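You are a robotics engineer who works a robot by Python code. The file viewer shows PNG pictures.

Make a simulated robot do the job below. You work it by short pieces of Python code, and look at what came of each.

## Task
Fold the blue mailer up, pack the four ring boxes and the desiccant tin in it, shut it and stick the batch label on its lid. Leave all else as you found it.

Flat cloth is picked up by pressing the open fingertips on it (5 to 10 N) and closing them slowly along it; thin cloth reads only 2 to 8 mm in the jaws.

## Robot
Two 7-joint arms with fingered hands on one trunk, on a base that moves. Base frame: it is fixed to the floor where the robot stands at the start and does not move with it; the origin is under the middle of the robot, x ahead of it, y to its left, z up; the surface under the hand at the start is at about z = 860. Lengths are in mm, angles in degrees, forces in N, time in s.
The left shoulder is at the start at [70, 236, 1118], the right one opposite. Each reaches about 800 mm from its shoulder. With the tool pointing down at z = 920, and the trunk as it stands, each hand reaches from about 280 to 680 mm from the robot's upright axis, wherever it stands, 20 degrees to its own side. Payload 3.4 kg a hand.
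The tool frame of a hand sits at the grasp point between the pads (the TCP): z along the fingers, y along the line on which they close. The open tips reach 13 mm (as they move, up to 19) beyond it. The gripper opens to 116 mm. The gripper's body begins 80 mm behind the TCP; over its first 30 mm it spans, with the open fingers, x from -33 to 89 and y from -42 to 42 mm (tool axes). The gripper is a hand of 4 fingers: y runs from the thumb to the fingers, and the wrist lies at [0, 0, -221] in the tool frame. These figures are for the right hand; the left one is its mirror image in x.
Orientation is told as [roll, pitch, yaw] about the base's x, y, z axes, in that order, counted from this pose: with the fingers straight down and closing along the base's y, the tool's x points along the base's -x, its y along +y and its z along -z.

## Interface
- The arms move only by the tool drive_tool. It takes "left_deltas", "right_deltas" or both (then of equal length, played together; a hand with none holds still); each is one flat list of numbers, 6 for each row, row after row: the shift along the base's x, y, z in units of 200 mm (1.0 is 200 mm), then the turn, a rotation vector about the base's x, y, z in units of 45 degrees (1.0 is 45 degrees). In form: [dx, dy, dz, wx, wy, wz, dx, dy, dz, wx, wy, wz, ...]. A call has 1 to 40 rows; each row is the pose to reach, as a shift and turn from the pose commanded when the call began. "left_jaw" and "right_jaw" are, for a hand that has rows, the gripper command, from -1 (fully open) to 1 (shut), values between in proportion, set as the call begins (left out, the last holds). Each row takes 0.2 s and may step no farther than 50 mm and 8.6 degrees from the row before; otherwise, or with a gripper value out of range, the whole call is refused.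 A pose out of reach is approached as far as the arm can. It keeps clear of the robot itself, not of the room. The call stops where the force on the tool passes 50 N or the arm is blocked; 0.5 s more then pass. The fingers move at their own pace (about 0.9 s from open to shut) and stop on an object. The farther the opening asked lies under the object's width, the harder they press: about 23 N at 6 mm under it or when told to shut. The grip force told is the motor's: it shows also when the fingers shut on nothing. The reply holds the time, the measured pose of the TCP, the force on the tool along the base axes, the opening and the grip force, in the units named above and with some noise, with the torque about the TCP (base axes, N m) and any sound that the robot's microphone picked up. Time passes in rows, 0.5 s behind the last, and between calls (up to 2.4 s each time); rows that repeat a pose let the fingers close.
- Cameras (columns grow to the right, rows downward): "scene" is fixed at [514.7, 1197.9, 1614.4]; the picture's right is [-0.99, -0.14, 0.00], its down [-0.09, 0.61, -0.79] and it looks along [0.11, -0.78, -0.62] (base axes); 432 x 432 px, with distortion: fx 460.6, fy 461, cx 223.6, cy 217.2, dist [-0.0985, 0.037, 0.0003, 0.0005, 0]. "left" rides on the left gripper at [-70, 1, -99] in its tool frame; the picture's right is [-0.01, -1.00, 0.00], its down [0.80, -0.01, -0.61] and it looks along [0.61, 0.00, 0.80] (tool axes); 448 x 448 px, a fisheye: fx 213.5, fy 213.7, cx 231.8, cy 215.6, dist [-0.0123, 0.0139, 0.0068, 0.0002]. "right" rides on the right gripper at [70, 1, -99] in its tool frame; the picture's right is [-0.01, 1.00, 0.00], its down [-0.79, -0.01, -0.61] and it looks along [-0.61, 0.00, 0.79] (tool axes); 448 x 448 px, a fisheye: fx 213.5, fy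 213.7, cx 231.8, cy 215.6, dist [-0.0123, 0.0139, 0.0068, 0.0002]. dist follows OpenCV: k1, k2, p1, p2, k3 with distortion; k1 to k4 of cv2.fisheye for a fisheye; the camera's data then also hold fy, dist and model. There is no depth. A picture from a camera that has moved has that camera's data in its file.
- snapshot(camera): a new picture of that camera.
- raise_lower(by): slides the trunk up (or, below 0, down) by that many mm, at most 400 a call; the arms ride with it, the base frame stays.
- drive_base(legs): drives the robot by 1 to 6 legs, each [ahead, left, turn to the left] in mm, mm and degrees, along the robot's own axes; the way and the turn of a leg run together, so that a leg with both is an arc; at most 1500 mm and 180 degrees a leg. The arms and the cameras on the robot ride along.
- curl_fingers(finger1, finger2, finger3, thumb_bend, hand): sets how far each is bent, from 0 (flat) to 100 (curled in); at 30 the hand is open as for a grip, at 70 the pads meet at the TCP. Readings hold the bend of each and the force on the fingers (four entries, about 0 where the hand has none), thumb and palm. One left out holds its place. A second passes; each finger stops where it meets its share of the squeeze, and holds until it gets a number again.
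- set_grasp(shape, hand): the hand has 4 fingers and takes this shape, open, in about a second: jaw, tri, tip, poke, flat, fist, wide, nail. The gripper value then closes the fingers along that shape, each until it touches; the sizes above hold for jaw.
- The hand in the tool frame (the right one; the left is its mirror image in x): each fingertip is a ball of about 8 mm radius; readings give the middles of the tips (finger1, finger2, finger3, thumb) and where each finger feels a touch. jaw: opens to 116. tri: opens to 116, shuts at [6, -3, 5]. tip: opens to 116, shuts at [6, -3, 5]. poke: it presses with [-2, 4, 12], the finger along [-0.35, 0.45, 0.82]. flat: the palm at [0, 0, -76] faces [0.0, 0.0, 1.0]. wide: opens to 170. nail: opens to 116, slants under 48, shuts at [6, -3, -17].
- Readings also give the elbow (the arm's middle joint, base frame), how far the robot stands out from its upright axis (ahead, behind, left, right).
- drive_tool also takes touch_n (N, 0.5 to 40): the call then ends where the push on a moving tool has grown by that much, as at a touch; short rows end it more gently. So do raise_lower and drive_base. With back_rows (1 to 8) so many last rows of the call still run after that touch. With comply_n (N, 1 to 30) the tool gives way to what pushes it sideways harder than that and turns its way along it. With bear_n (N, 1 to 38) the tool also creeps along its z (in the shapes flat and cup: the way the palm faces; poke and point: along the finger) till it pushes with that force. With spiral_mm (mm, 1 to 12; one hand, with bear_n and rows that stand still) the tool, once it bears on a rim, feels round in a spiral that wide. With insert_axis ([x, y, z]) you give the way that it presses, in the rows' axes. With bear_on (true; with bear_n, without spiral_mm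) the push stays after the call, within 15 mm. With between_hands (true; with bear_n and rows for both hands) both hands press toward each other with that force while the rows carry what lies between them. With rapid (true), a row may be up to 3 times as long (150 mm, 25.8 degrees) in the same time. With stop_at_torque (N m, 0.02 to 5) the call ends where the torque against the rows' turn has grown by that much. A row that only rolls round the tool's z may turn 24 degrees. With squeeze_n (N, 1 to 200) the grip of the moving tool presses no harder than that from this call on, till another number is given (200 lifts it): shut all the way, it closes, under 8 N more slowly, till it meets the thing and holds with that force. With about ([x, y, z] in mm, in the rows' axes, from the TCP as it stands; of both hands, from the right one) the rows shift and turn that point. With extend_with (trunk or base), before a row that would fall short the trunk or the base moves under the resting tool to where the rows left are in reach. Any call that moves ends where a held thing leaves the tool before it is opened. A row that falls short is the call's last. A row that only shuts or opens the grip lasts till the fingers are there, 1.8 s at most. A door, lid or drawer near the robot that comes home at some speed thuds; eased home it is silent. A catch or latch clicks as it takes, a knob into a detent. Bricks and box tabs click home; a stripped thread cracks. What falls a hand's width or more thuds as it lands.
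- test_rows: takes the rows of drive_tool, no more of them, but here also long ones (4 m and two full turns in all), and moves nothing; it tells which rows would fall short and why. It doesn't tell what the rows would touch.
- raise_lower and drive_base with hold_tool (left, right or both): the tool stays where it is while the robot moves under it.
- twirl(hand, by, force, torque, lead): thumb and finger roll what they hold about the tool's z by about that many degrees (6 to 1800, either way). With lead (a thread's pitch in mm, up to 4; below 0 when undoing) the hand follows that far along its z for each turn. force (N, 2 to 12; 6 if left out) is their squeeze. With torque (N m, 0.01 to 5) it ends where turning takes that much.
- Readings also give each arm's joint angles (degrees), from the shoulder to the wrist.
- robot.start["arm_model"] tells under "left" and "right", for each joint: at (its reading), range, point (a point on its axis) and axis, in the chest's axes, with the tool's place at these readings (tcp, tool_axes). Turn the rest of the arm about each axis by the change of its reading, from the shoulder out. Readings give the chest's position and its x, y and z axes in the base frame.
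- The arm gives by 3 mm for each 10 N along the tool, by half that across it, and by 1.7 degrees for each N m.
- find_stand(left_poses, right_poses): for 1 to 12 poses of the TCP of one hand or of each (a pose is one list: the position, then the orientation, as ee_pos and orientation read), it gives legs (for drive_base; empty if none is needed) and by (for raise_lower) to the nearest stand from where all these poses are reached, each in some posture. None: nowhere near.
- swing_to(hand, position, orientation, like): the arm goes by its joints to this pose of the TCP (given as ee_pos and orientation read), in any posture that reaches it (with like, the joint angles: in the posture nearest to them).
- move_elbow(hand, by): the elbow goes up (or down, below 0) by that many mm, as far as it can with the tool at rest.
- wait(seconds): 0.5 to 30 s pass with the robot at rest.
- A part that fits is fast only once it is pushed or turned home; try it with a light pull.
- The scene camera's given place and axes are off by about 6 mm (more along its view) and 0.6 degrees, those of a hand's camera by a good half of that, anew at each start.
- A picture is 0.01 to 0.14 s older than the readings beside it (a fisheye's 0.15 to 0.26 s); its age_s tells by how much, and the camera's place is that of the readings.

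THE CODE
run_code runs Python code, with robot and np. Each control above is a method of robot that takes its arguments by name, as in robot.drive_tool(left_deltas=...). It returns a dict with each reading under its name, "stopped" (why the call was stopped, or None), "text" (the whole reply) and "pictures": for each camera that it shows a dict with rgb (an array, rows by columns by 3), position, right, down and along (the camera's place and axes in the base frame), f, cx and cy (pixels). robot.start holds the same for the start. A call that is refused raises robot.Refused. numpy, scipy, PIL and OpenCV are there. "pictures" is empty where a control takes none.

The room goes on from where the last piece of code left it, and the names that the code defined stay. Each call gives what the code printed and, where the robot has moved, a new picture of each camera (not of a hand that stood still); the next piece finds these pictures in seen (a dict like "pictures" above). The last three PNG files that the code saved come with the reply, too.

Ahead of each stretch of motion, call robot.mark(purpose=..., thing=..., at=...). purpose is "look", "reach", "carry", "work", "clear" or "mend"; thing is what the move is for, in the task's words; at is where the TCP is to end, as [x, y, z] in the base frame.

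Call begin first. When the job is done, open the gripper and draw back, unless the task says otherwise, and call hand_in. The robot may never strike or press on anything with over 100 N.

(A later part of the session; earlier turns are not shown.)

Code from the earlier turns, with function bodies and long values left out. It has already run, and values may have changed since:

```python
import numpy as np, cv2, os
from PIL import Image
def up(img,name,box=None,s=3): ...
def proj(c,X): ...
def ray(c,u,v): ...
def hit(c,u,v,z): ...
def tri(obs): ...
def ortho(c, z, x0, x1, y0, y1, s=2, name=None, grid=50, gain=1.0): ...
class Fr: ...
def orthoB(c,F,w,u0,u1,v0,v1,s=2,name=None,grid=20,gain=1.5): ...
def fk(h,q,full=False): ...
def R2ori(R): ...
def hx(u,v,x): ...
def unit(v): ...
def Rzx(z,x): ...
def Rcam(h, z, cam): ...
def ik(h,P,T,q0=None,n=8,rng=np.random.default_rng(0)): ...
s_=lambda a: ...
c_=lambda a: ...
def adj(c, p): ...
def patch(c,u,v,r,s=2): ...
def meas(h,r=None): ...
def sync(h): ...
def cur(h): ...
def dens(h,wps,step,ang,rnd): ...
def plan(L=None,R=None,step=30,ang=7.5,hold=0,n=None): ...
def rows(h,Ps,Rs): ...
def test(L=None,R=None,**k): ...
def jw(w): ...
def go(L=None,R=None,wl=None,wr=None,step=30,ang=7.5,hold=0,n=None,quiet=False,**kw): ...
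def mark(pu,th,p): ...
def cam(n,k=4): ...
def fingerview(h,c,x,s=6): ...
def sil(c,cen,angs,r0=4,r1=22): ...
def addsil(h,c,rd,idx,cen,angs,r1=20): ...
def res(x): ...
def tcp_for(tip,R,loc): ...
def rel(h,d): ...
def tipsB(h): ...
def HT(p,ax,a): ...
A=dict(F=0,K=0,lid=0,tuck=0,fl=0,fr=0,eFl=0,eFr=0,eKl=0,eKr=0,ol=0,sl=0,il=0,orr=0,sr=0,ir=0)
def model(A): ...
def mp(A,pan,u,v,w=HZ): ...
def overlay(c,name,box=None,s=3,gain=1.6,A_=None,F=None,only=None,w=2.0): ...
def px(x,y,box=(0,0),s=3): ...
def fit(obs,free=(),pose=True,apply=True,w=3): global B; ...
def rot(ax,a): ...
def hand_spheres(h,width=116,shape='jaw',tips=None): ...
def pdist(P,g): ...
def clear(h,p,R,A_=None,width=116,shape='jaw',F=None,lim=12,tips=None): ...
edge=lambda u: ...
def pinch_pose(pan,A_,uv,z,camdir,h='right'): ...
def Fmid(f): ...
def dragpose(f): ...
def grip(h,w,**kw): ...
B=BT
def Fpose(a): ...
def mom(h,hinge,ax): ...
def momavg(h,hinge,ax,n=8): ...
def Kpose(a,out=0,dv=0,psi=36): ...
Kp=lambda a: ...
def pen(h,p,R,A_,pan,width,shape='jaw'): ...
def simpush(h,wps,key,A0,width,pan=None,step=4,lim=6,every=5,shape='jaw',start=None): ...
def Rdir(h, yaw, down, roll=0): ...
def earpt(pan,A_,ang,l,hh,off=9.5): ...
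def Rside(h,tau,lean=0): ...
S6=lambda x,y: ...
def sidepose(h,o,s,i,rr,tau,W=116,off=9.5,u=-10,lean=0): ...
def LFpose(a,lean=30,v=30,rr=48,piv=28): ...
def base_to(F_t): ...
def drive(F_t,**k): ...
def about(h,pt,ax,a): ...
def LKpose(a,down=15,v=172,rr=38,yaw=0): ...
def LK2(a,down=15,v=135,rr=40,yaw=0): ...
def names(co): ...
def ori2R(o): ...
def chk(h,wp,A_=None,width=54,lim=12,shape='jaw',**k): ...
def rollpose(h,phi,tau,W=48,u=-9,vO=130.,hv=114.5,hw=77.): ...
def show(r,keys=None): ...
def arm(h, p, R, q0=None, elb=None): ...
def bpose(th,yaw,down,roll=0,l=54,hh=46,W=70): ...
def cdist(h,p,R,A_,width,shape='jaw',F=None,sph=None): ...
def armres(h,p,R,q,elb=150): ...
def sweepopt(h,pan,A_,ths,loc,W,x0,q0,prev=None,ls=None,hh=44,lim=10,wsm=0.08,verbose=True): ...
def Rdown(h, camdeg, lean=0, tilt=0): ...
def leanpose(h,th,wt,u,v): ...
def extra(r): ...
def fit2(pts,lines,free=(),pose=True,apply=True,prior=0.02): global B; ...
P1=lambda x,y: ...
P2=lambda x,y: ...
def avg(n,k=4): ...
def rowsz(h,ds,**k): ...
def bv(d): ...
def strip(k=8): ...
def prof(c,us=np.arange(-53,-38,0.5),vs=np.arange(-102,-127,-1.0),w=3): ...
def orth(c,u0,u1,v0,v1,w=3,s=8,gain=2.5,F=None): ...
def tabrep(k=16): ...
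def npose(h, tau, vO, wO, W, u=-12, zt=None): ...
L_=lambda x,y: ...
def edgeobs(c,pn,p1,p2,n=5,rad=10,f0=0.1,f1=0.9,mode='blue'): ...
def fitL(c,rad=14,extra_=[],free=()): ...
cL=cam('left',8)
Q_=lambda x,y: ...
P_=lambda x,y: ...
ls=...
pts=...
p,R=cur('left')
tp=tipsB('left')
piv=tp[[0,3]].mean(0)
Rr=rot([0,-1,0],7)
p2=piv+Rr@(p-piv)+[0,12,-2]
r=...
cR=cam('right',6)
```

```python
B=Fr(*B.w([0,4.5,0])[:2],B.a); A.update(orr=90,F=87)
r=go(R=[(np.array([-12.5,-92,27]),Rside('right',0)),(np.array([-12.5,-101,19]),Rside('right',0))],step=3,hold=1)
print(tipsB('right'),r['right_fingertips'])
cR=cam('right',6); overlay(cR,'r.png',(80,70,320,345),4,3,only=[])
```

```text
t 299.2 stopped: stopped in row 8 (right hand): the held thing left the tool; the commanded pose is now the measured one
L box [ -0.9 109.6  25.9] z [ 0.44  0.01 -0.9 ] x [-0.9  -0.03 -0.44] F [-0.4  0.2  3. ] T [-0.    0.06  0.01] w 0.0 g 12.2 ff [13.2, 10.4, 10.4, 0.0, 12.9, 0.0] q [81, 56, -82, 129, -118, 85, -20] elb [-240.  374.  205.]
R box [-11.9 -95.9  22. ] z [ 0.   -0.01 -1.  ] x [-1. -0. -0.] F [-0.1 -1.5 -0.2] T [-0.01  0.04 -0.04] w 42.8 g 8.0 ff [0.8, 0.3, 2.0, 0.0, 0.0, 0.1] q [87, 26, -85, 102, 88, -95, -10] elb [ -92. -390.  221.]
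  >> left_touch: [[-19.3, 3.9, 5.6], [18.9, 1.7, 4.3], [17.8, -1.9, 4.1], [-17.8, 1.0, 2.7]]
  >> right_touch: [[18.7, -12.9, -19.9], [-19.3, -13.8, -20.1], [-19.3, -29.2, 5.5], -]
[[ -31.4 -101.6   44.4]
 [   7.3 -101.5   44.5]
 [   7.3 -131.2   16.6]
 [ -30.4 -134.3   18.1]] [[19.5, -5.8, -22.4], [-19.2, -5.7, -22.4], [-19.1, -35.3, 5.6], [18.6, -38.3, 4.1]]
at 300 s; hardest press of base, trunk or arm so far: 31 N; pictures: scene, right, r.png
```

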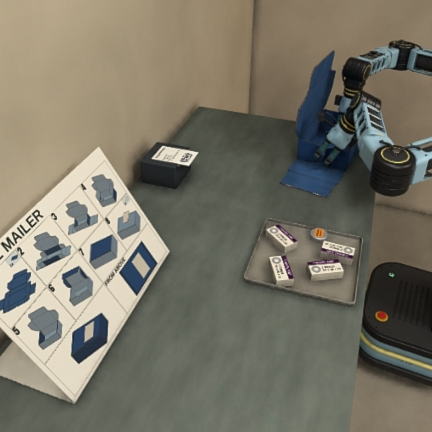

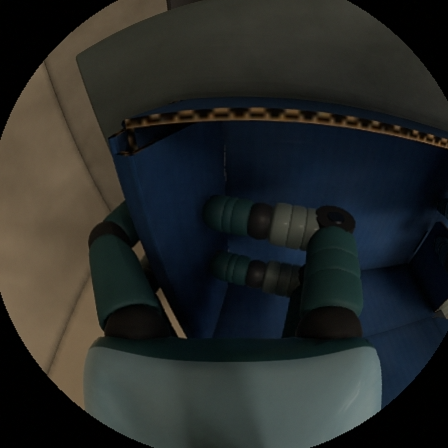

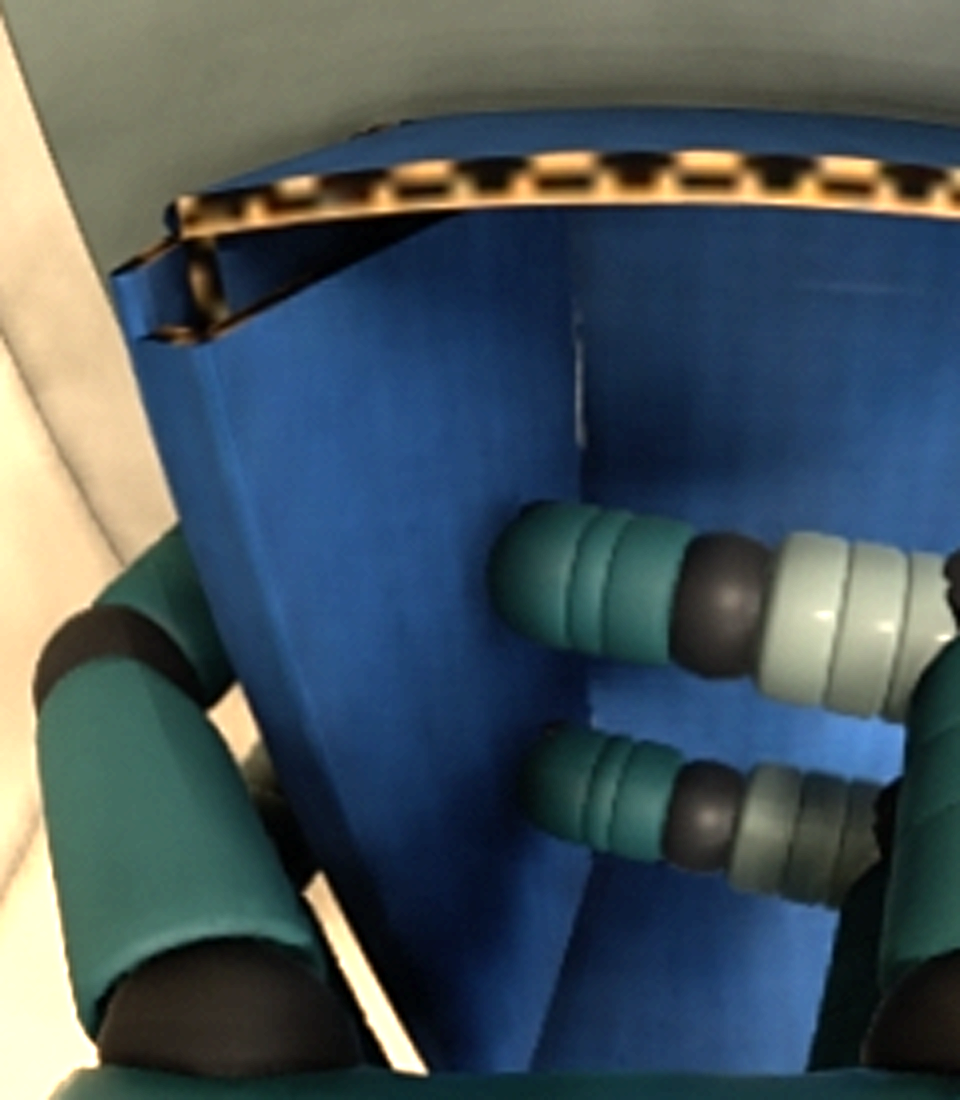

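```python
r=go(R=[(np.array([-12.5,-104,21.5]),Rside('right',0))],wr=0,squeeze_n=8,step=1.2)
print(tipsB('right'),r['right_fingertips']);extra(r)
cR=cam('right',6); overlay(cR,'r.png',(80,70,320,345),4,3,only=[])
```

```text
t 303.5 stopped: None
L box [ -1.2 109.4  26.1] z [ 0.44  0.01 -0.9 ] x [-0.9  -0.03 -0.44] F [-0.1  0.8  4.1] T [ 0.01  0.04 -0.04] w 0.0 g 11.9 ff [13.1, 10.3, 10.4, 0.0, 13.5, 0.0] q [81, 56, -82, 129, -118, 85, -20] elb [-240.  374.  205.]
R box [ -14.1 -103.2   23. ] z [ 0. -0. -1.] x [-1. -0. -0.] F [ 0.8  1.4 -0.2] T [-0.04  0.02 -0.02] w 42.8 g 8.0 ff [1.4, 0.8, 0.2, 0.0, 0.1, 0.0] q [87, 27, -84, 103, 88, -95, -10] elb [ -96. -396.  221.]
  >> left_touch: [[-17.9, 3.8, 4.2], [18.1, 0.7, 4.0], [17.2, -1.6, 3.9], [-19.3, 0.7, 2.1]]
  >> right_touch: [[19.5, -12.5, -20.4], [-18.6, -11.5, -19.3], -, -]
[[ -32.6 -108.6   43.5]
 [   5.  -107.9   43.6]
 [   5.  -136.7   17.6]
 [ -32.6 -141.6   19. ]] [[18.4, -5.4, -20.5], [-19.2, -4.8, -20.5], [-19.0, -33.5, 5.6], [18.6, -38.3, 4.1]]
[] ['stopped', 'text', 'clock', "right joints allow a turn about the tool's z of", 'hardest press of base, trunk or arm so far', 'pictures']
at 304 s; hardest press of base, trunk or arm so far: 31 N; pictures: scene, right, r.png
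```

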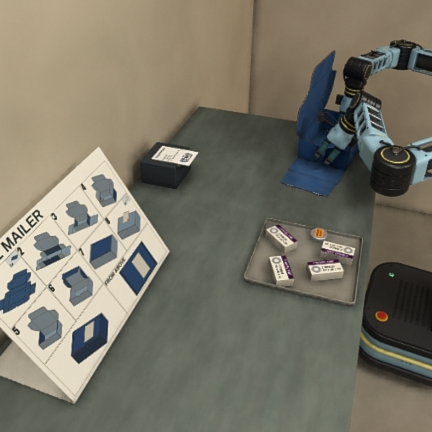

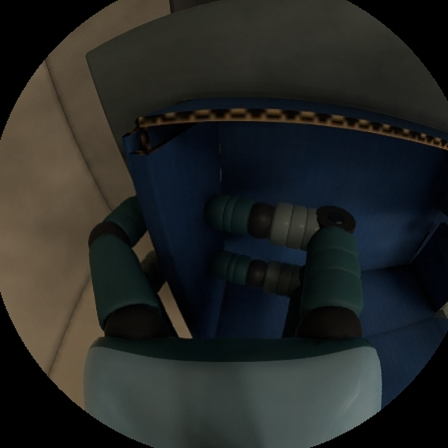

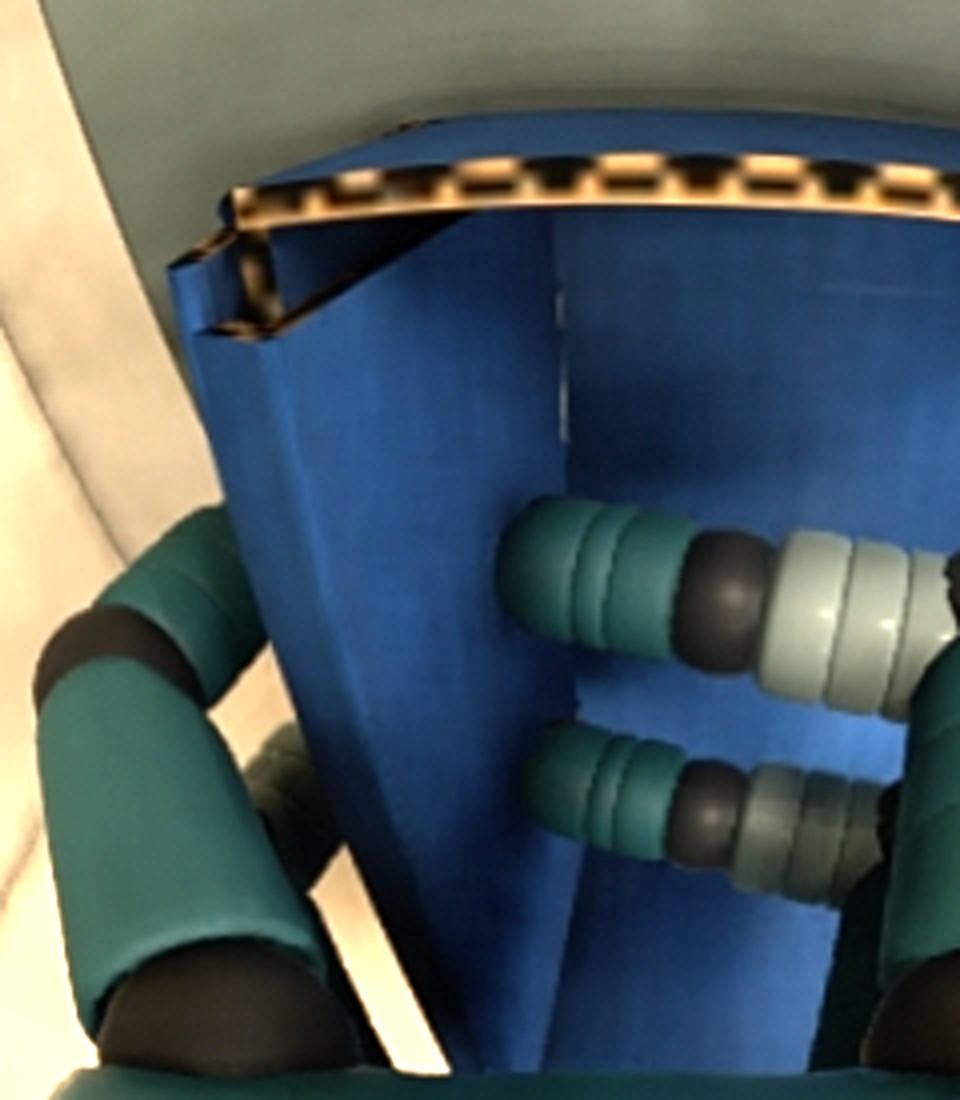

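```python
cL=cam('left',8);cR=cam('right',10)
P_=lambda x,y: px(x,y,(80,70),4)
def lsL(c,rd=4): return [edgeobs(c,'il',(72,272,3),(-72,272,3),5,rd,0.42,0.58),edgeobs(c,'il',(72,272,3),(74.5,200.5,3),4,rd,0.25,0.8),edgeobs(c,'ol',(78,194,3),(78,120.5,3),4,rd,0.2,0.6),edgeobs(c,'il',(-72,272,3),(-74.5,200.5,3),2,rd,0.2,0.4)]
A.update(sr=70,ir=105)
pts=[(cR,'orr',(-78,-194,0),P_(168,267)),(cR,'F',(-150.5,-117.5,0),P_(233,190)),(cR,'ir',(-74.5,-200.5,0),P_(275,338))]
lines=[(cR,'F',(-150.5,-117.5,0),(-150.5,-20,0),[P_(490,159),P_(630,153),P_(780,155)]),(cR,'orr',(-78,-194,0),(78,-194,0),[P_(210,440),P_(300,720),P_(400,970)]),
(cR,'ir',(-72,-272,0),(72,-272,0),[P_(556,240),P_(567,470),P_(575,900),P_(545,1050)]),(cR,'ir',(-74.5,-200.5,0),(-72,-272,0),[P_(380,272),P_(460,220)])]
fit2(pts,lines+lsL(cL,10),free=('orr','sr','ir','F')); fit2(pts,lines+lsL(cL),free=('orr','sr','ir','F')); print(B.o,B.a,tipsB('right'))
overlay(cR,'r.png',(80,70,320,345),4,3,w=0)
overlay(cL,'l.png',None,2.5,2.5,w=3)
```

```text
fit [ 0.7 -8.3  0. ] {'orr': 89.5, 'sr': 57.5, 'ir': 113.3, 'F': 86.5} res [ 0.9  2.9 -0.6 -1.1 -0.1 -0.3  0.2 -0.3 -0.8  0.  -0.4  0.3 -0.2 -0.5  3.1 12.5  1.2  0.5 -0.3 -0.4 -0.1 -0.4 -0.7  1.3  1.3  0.9  0.7 -0.2  0.1 -0.6 -0.6 -0.6 -0.3]
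fit [-0.  0.  0.] {'orr': 89.5, 'sr': 57.5, 'ir': 113.3, 'F': 86.5} res [ 0.9  2.9 -0.6 -1.1 -0.1 -0.4  0.2 -0.3 -0.8  0.  -0.4  0.3 -0.2 -0.5  3.1 12.5  1.2  0.6 -0.  -0.5 -0.2 -0.5 -0.7  1.1  0.9  0.7  0.7 -0.  -0.5 -0.8 -0.  -0.5 -0.2]
[ 325.98663788 -152.23319072  860.        ] -21.289032094206213 [[ -33.3 -100.3   43.5]
 [   4.3  -99.6   43.6]
 [   4.2 -128.4   17.6]
 [ -33.4 -133.3   19. ]]
at 308 s; hardest press of base, trunk or arm so far: 31 N; pictures: r.png, l.png
```

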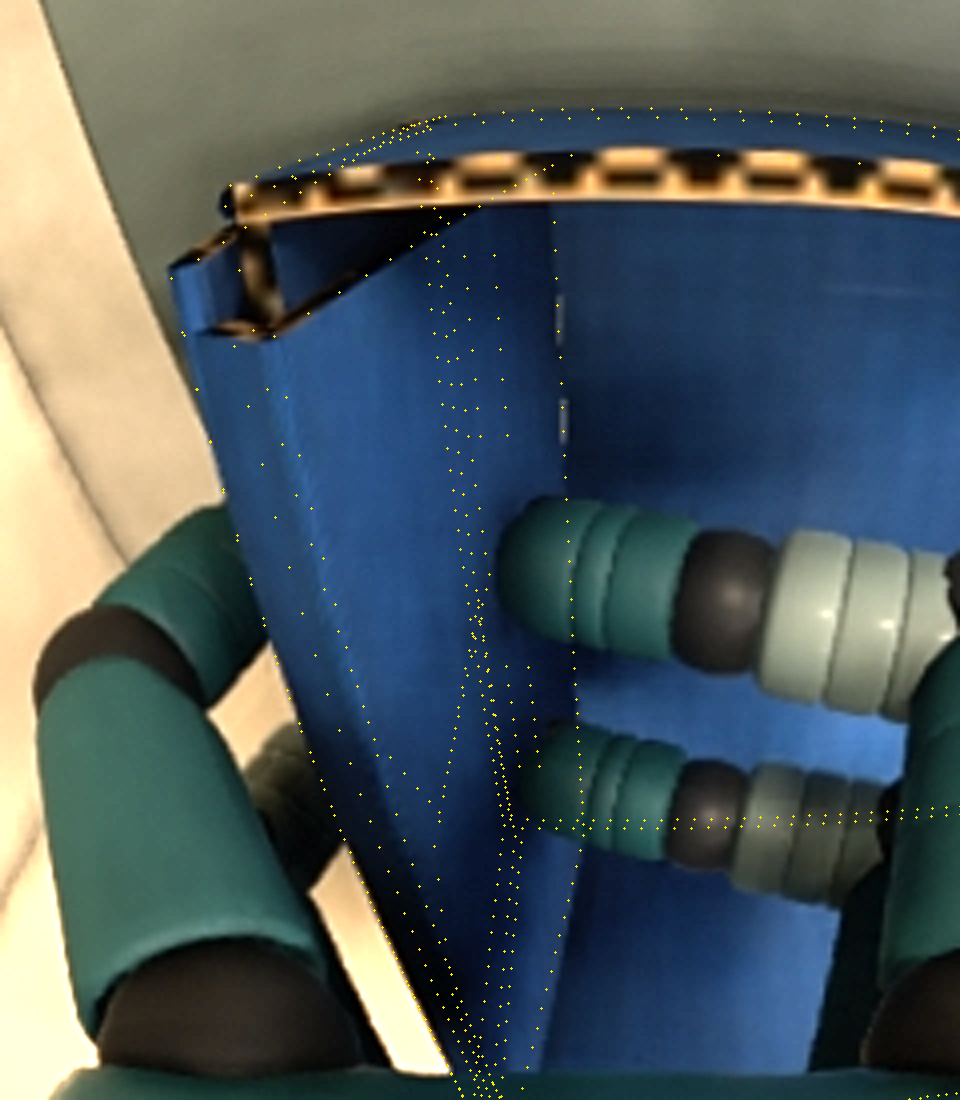

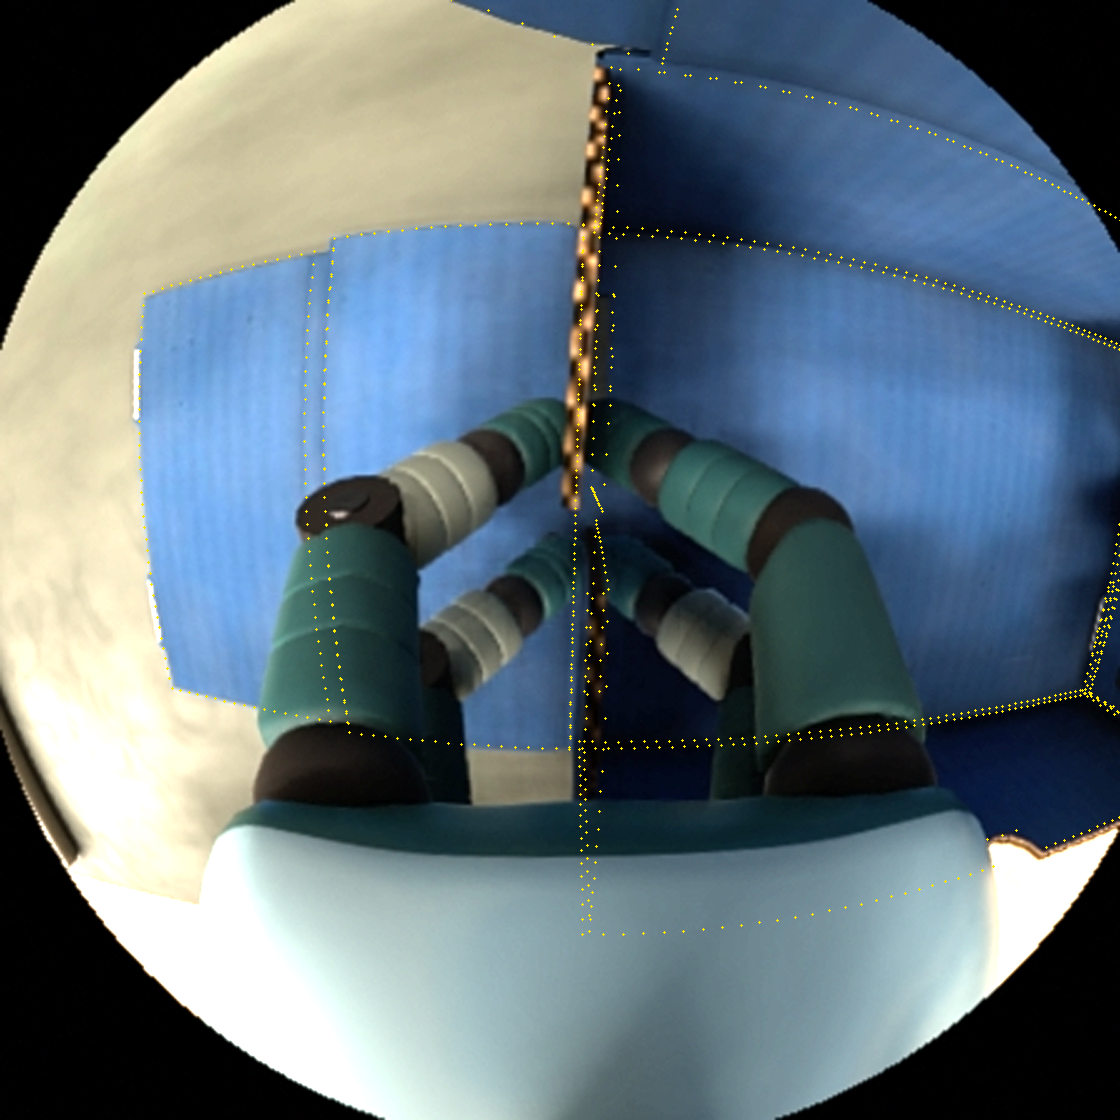

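```python
print(cur('right')[0],cur('left')[0])
r=go(R=[(np.array([-12.5,-115.5,20]),Rside('right',0))],L=[(rel('left',[0,0,-2]),None)],wr=12,squeeze_n=12,n=2,hold=2)
print(tipsB('right'),r['right_fingertips']);extra(r)
cR=cam('right',6); overlay(cR,'r.png',(80,70,320,345),4,3,only=[])
```

```text
[-13.75062771 -95.54174976  21.9679041 ] [ -0.41025795 118.14361744  22.38841665]
  off left 2.9 0.3
t 310.8 stopped: None
L box [ -0.9 117.   24.9] z [ 0.43  0.01 -0.9 ] x [-0.9  -0.03 -0.43] F [-0.1 -5.4  5.8] T [-0.04  0.18 -0.11] w 0.0 g 11.6 ff [14.0, 10.1, 14.3, 0.1, 15.0, 0.1] q [81, 56, -82, 129, -118, 85, -20] elb [-239.  383.  209.]
R box [ -13.4 -114.4   20.6] z [-0. -0. -1.] x [-1.  0.  0.] F [0.2 7.7 0.9] T [-0.24  0.   -0.02] w 42.1 g 11.9 ff [4.2, 4.7, 1.1, 0.1, 0.0, 0.0] q [87, 31, -84, 106, 88, -95, -11] elb [-102. -404.  220.]
  >> left_touch: [[-17.3, 4.6, 3.8], [18.0, 0.5, 4.4], [20.0, -4.9, 6.4], [-20.7, 0.6, 4.5]]
  >> right_touch: [[17.2, -12.3, -21.7], [-19.4, -11.7, -21.7], [-17.4, -21.0, 3.5], -]
[[ -32.2 -121.1   42.6]
 [   5.2 -120.1   43.2]
 [   5.5 -142.9   15.9]
 [ -30.9 -147.6   16.4]] [[18.8, -6.8, -22.0], [-18.6, -5.8, -22.6], [-18.9, -28.5, 4.8], [17.5, -33.2, 4.3]]
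[] ['stopped', 'text', 'clock', "left joints allow a turn about the tool's z of", "right joints allow a turn about the tool's z of", 'hardest press of base, trunk or arm so far', 'pictures']
at 311 s; hardest press of base, trunk or arm so far: 31 N; pictures: scene, right, r.png
```

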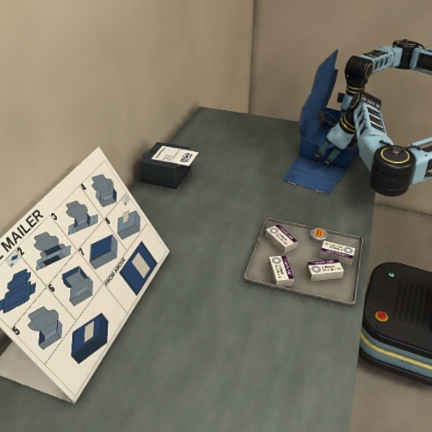

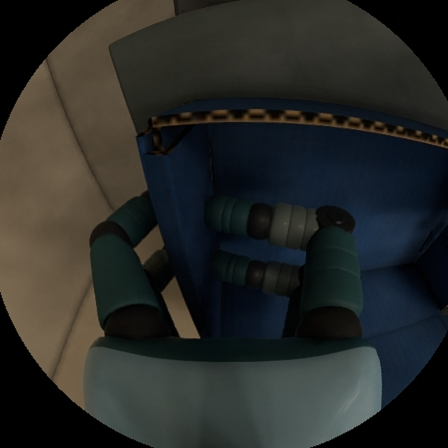

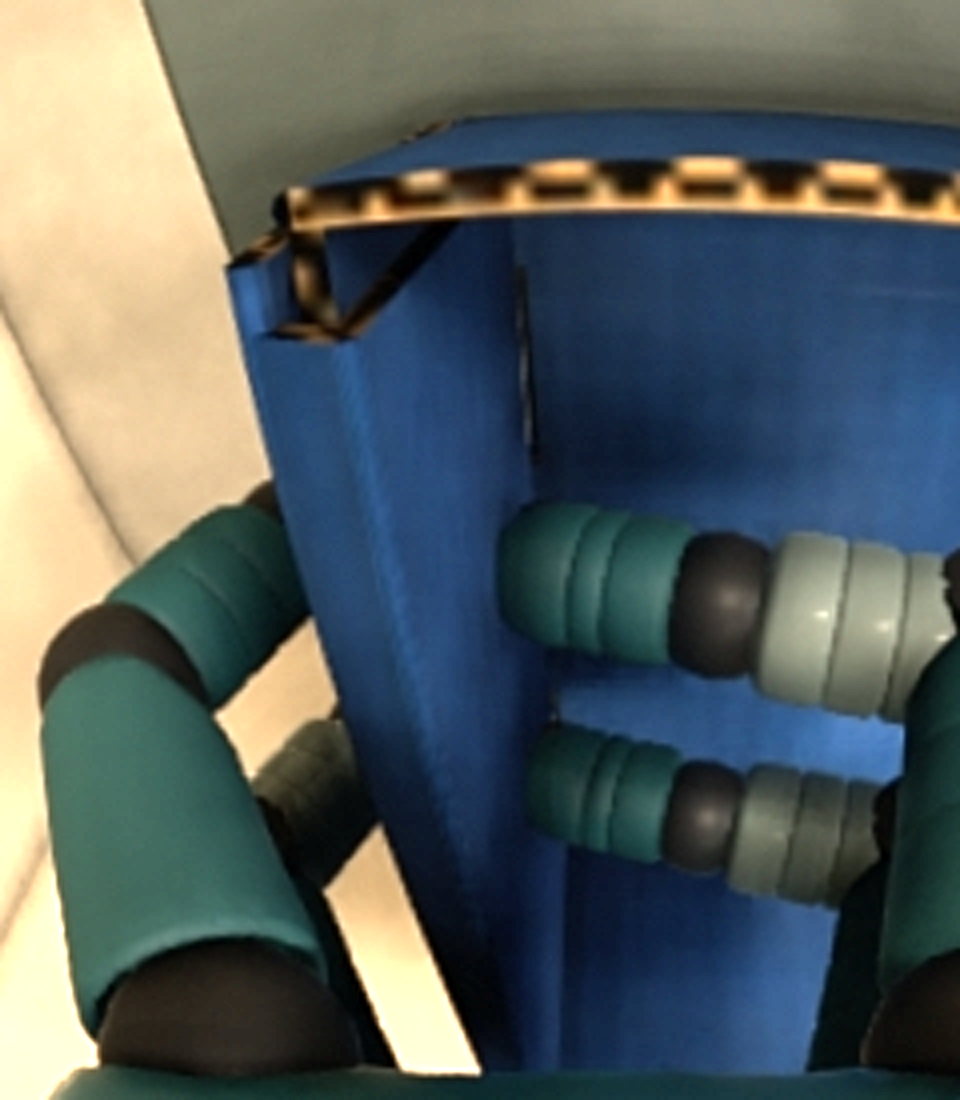

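```python
mark('mend','right double wall of the blue mailer',[-12.5,-130,24])
r=go(R=[(np.array([-12.5,-130,25]),Rside('right',0))],wr=50,squeeze_n=12,n=3,hold=1)
print(tipsB('right'),r['right_fingertips'])
cR=cam('right',3); overlay(cR,'r.png',(80,70,360,345),4,3,only=[])
```

```text
t 312.8 stopped: None
L box [ -0.8 116.8  24.8] z [ 0.43  0.01 -0.9 ] x [-0.9  -0.03 -0.43] F [-1.2 -3.   5.6] T [-0.01  0.21 -0.04] w 0.0 g 11.8 ff [13.7, 11.5, 16.5, 0.0, 14.6, 0.0] q [81, 56, -82, 129, -118, 85, -20] elb [-239.  383.  209.]
R box [ -12.6 -128.8   24.6] z [-0.  0. -1.] x [-1.  0.  0.] F [ 0.4  2.2 -0.4] T [-0.04 -0.04 -0.01] w 50.3 g 0.1 ff [0.5, 0.8, 0.0, 0.0, 0.0, 0.0] q [87, 34, -83, 107, 89, -95, -12] elb [-105. -421.  222.]
  >> left_touch: [[-16.9, 5.7, 4.3], [18.5, 1.0, 4.0], [21.1, -4.1, 6.1], [-19.0, 1.2, 3.9]]
  >> right_touch: [[18.4, 23.6, -9.4], [-19.2, 24.6, -7.6], -, -]
[[ -31.8  -98.9   35.9]
 [   6.   -97.    35.9]
 [   6.9 -157.9   36.6]
 [ -31.2 -158.1   36.2]] [[19.4, 29.9, -11.1], [-18.4, 31.9, -11.3], [-19.5, -29.0, -12.2], [18.6, -29.3, -11.6]]
at 313 s; hardest press of base, trunk or arm so far: 31 N; pictures: scene, right, r.png
```

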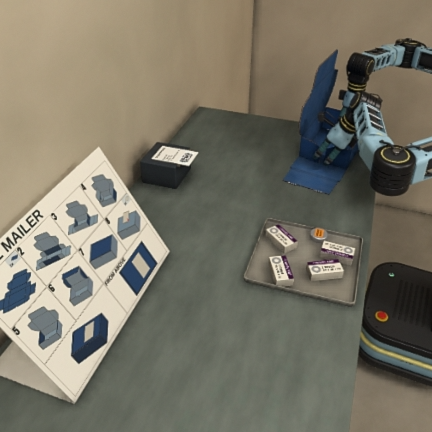

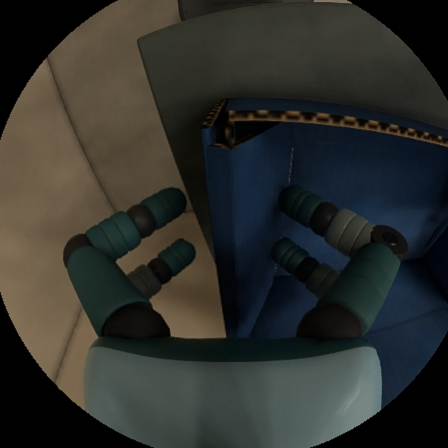

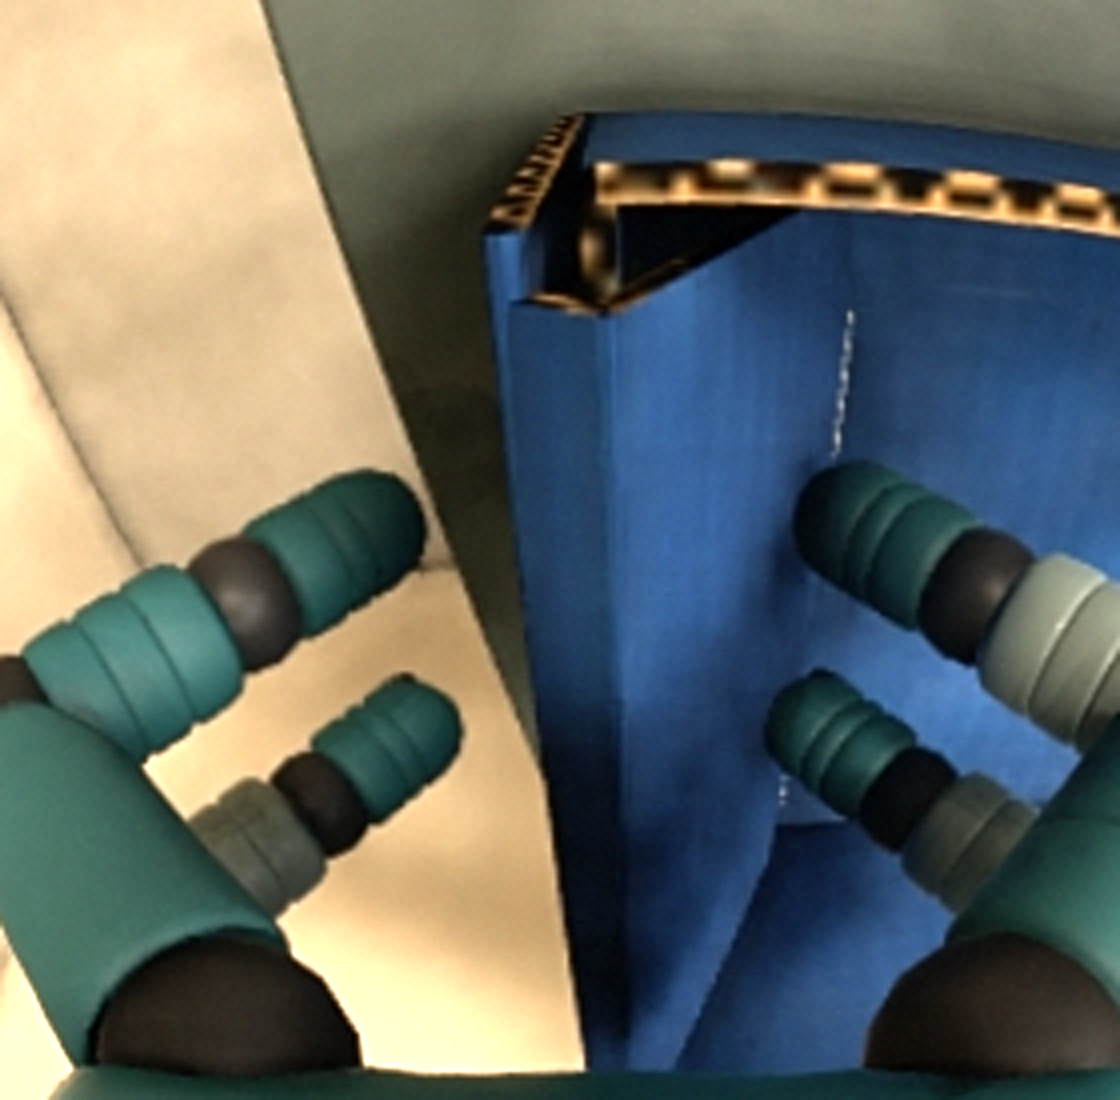

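```python
mark('work','right double wall of the blue mailer',[-12.5,-130,16])
r=go(R=[(np.array([-12.5,-130.5,17]),Rside('right',0))],wr=0,squeeze_n=12,n=10,hold=4)
print(tipsB('right'),r['right_fingertips']);extra(r)
cR=cam('right',3); overlay(cR,'r.png',(80,70,360,345),4,3,only=[])
```

```text
t 317.1 stopped: None
L box [ -1.3 117.7  25.5] z [ 0.44  0.02 -0.9 ] x [-0.9  -0.03 -0.44] F [0.5 0.3 6.5] T [ 0.05  0.04 -0.04] w 0.0 g 12.2 ff [14.7, 11.8, 10.1, 0.0, 15.1, 0.1] q [81, 56, -82, 129, -118, 85, -20] elb [-238.  383.  205.]
R box [ -12.8 -132.8   19.7] z [ 0. -0. -1.] x [-1.  0. -0.] F [ 1.2 -3.2  4.6] T [ 0.12  0.04 -0.08] w 2.8 g 12.2 ff [6.7, 5.7, 9.2, 0.1, 6.2, 0.0] q [86, 35, -84, 108, 88, -95, -12] elb [-109. -423.  216.]
  >> left_touch: [[-17.8, 5.4, 4.0], [18.4, 1.9, 6.3], [19.4, -3.1, 4.7], [-18.7, 1.6, 3.8]]
  >> right_touch: [[18.6, 13.7, -17.9], [-18.7, 15.8, -17.5], [-17.9, 6.3, -21.4], [18.7, 5.1, -21.8]]
[[ -32.3 -112.7   37.5]
 [   5.9 -112.4   36.7]
 [   6.5 -132.6   41. ]
 [ -31.9 -134.1   40.5]] [[19.5, 20.1, -17.8], [-18.7, 20.4, -17.0], [-19.3, 0.2, -21.3], [19.1, -1.3, -20.8]]
[] ['stopped', 'text', 'clock', "right joints allow a turn about the tool's z of", 'hardest press of base, trunk or arm so far', 'pictures']
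at 317 s; hardest press of base, trunk or arm so far: 31 N; pictures: scene, right, r.png
```

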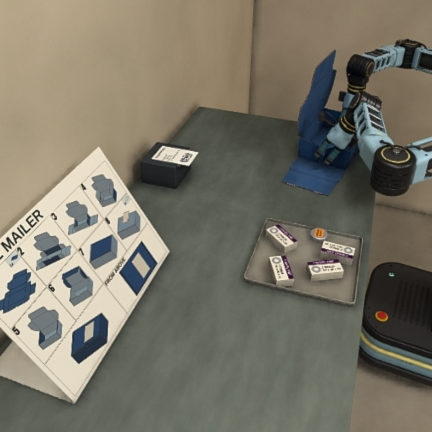

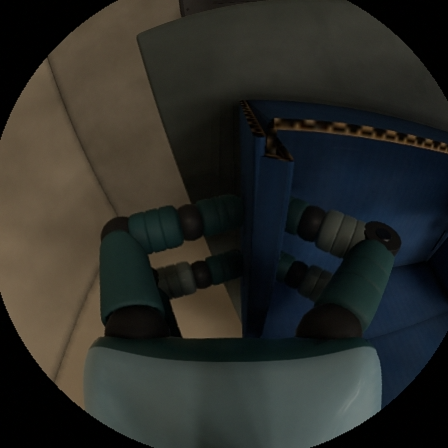

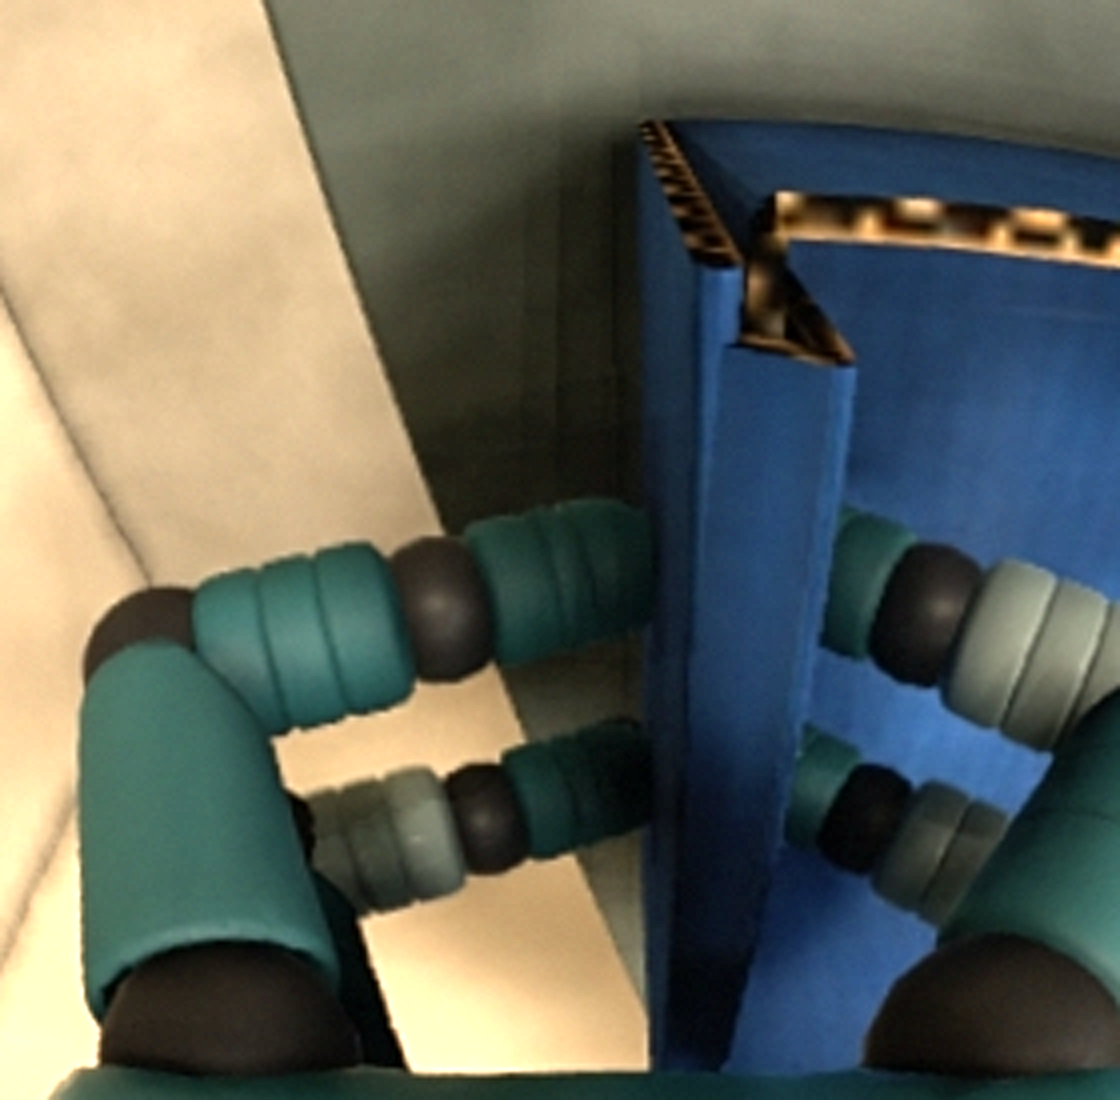

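```python
B=Fr(*B.w([0,-5.5,0])[:2],B.a); A.update(sr=70,ir=110,orr=90)
cR0=cam('right',6); cL0=cam('left',12)
mark('work','top of the right inner wall',[-12.5,-129.8,0])
r=go(R=[(np.array([-12.5,-127.5,17]),Rside('right',-2)),(np.array([-12.5,-129.8,3.5]),Rside('right',-7))],wr=0,squeeze_n=3,step=3,ang=2,hold=1)
print(tipsB('right'),r['right_fingertips']);extra(r)
cR=cam('right',3); overlay(cR,'r.png',None,2.5,3,only=[])
```

```text
t 318.9 stopped: None
L box [ -1.3 123.3  25.5] z [ 0.44  0.01 -0.9 ] x [-0.9  -0.03 -0.44] F [-0.7 -0.9  5.5] T [ 0.06  0.02 -0.02] w 0.0 g 12.2 ff [14.8, 11.3, 10.4, 0.1, 15.1, 0.1] q [81, 56, -82, 129, -118, 85, -20] elb [-238.  389.  205.]
R box [ -12.4 -129.3    4. ] z [-0.01 -0.12 -0.99] x [-1.    0.    0.01] F [ 0.1 -1.   1.8] T [ 0.02 -0.    0.02] w 4.5 g 2.9 ff [0.4, 1.1, 0.9, 0.1, 0.1, 0.0] q [86, 30, -87, 104, 86, -99, -11] elb [ -97. -396.  216.]
  >> left_touch: [[-17.8, 5.0, 4.4], [19.0, 0.9, 5.9], [18.9, -3.2, 4.8], [-19.3, 0.9, 3.4]]
  >> right_touch: [[17.5, 13.7, -17.2], [-18.8, 14.7, -16.7], [-17.4, 6.4, -20.1], -]
[[ -31.3 -105.2   19.7]
 [   6.6 -104.9   19.2]
 [   6.5 -127.6   23.4]
 [ -30.7 -129.6   23.2]] [[19.1, 22.0, -18.3], [-18.8, 22.5, -18.1], [-18.8, -0.6, -19.6], [18.4, -2.7, -18.9]]
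[] ['stopped', 'text', 'clock', "right joints allow a turn about the tool's z of", 'hardest press of base, trunk or arm so far', 'pictures']
at 319 s; hardest press of base, trunk or arm so far: 31 N; pictures: scene, right, r.png
```

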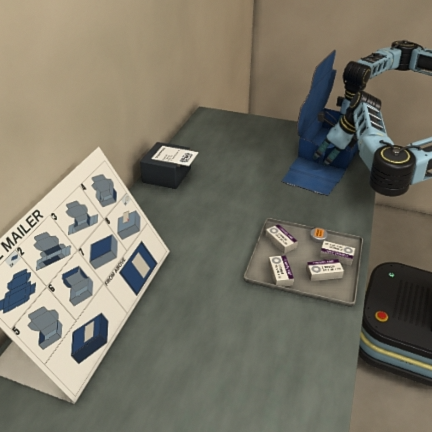

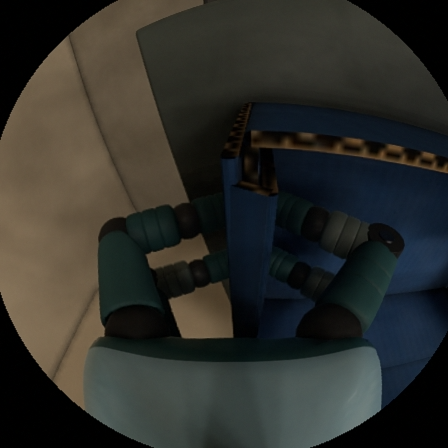

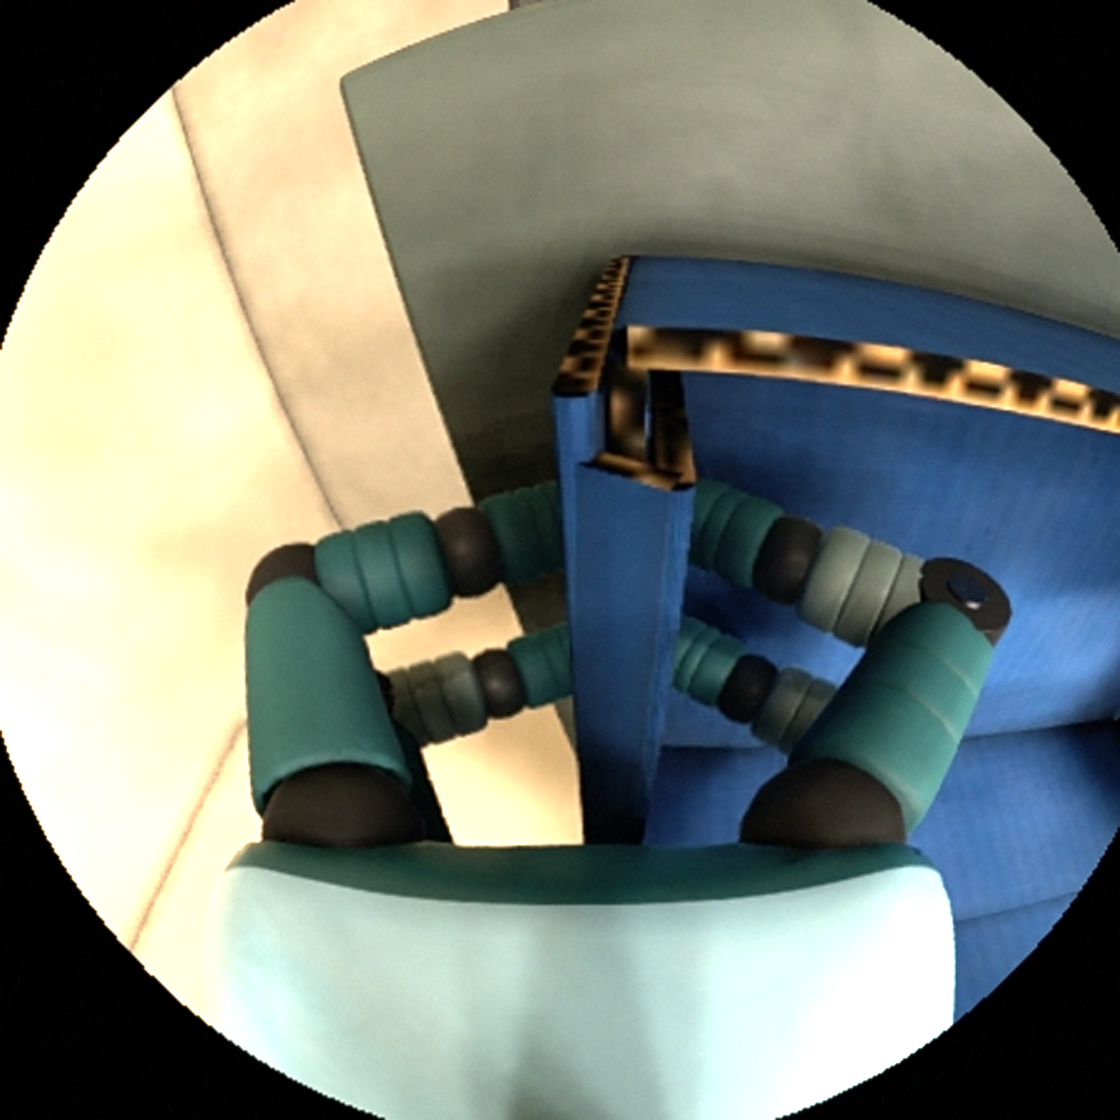

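```python
def zoomR(k=5,box=(210,120,300,215),s=5,g=3.2): return overlay(cam('right',k),None,box,s,g,only=[])
def zoomL(k=10): return overlay(cam('left',k),None,(412,225,448,291),7,5,only=[])
ims=[zoomR()]; iml=[zoomL()]
def pressR(d,n=3,**k):
    r=rowsz('right',[np.array([0,0,-d*(i+1)/n]) for i in range(n)]+[np.array([0,0,-d])]*2,**k); show(r); extra(r); ims.append(zoomR()); iml.append(zoomL()); return r
r=pressR(7,right_jaw=1.0,squeeze_n=6)
r=pressR(7)
Image.fromarray(np.hstack(ims)).save('r.png');Image.fromarray(np.hstack(iml)).save('l.png')
```

```text
t 320.2 stopped: None
L box [ -1.4 123.4  25.5] z [ 0.44  0.01 -0.9 ] x [-0.9  -0.03 -0.44] F [1.6 0.2 6.3] T [ 0.02  0.06 -0.01] w 0.0 g 11.8 ff [14.8, 11.3, 10.6, 0.0, 15.1, 0.0] q [81, 56, -82, 129, -118, 85, -20] elb [-238.  389.  205.]
R box [ -10.8 -128.4    1.4] z [-0.   -0.12 -0.99] x [-1.    0.01  0.  ] F [ 0.8  0.8 10.5] T [ 0.17  0.01 -0.05] w 2.6 g 5.9 ff [4.4, 4.7, 5.1, 0.0, 3.8, 0.1] q [86, 30, -87, 104, 86, -98, -11] elb [ -98. -396.  212.]
  >> left_touch: [[-18.0, 4.8, 4.6], [19.8, 2.1, 5.8], [19.0, -3.0, 4.9], [-19.1, 1.3, 3.9]]
  >> right_touch: [[18.4, 13.8, -19.4], [-18.3, 15.7, -18.8], [-18.3, 5.4, -21.3], [18.8, 4.9, -20.4]]
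[] ['stopped', 'text', 'clock', "right joints allow a turn about the tool's z of", 'hardest press of base, trunk or arm so far', 'pictures']
t 321.3 stopped: None
L box [ -1.5 123.3  25.5] z [ 0.44  0.01 -0.9 ] x [-0.9  -0.03 -0.44] F [ 3.3 -0.3  5.1] T [-0.01  0.08  0.01] w 0.0 g 12.3 ff [14.7, 11.2, 10.7, 0.0, 15.1, 0.0] q [81, 56, -82, 129, -118, 85, -20] elb [-238.  389.  210.]
R box [ -11.8 -128.9   -3.2] z [-0.   -0.11 -0.99] x [-1.    0.01  0.  ] F [ 0.   0.5 16.5] T [ 0.22 -0.    0.  ] w 2.6 g 5.9 ff [4.6, 5.0, 5.2, 0.0, 3.8, 4.9] q [85, 30, -87, 104, 85, -98, -11] elb [-102. -397.  208.]
  >> left_touch: [[-17.7, 5.1, 4.2], [19.1, 2.8, 5.7], [18.8, -2.9, 5.1], [-19.4, 0.4, 4.0]]
  >> right_touch: [[18.4, 13.3, -19.2], [-19.8, 14.8, -18.7], [-17.9, 4.5, -21.1], [19.1, 4.8, -19.5]]
[] ['stopped', 'text', 'clock', "right joints allow a turn about the tool's z of", 'hardest press of base, trunk or arm so far', 'pictures']
at 321 s; hardest press of base, trunk or arm so far: 31 N; pictures: scene, right, r.png, l.png
```

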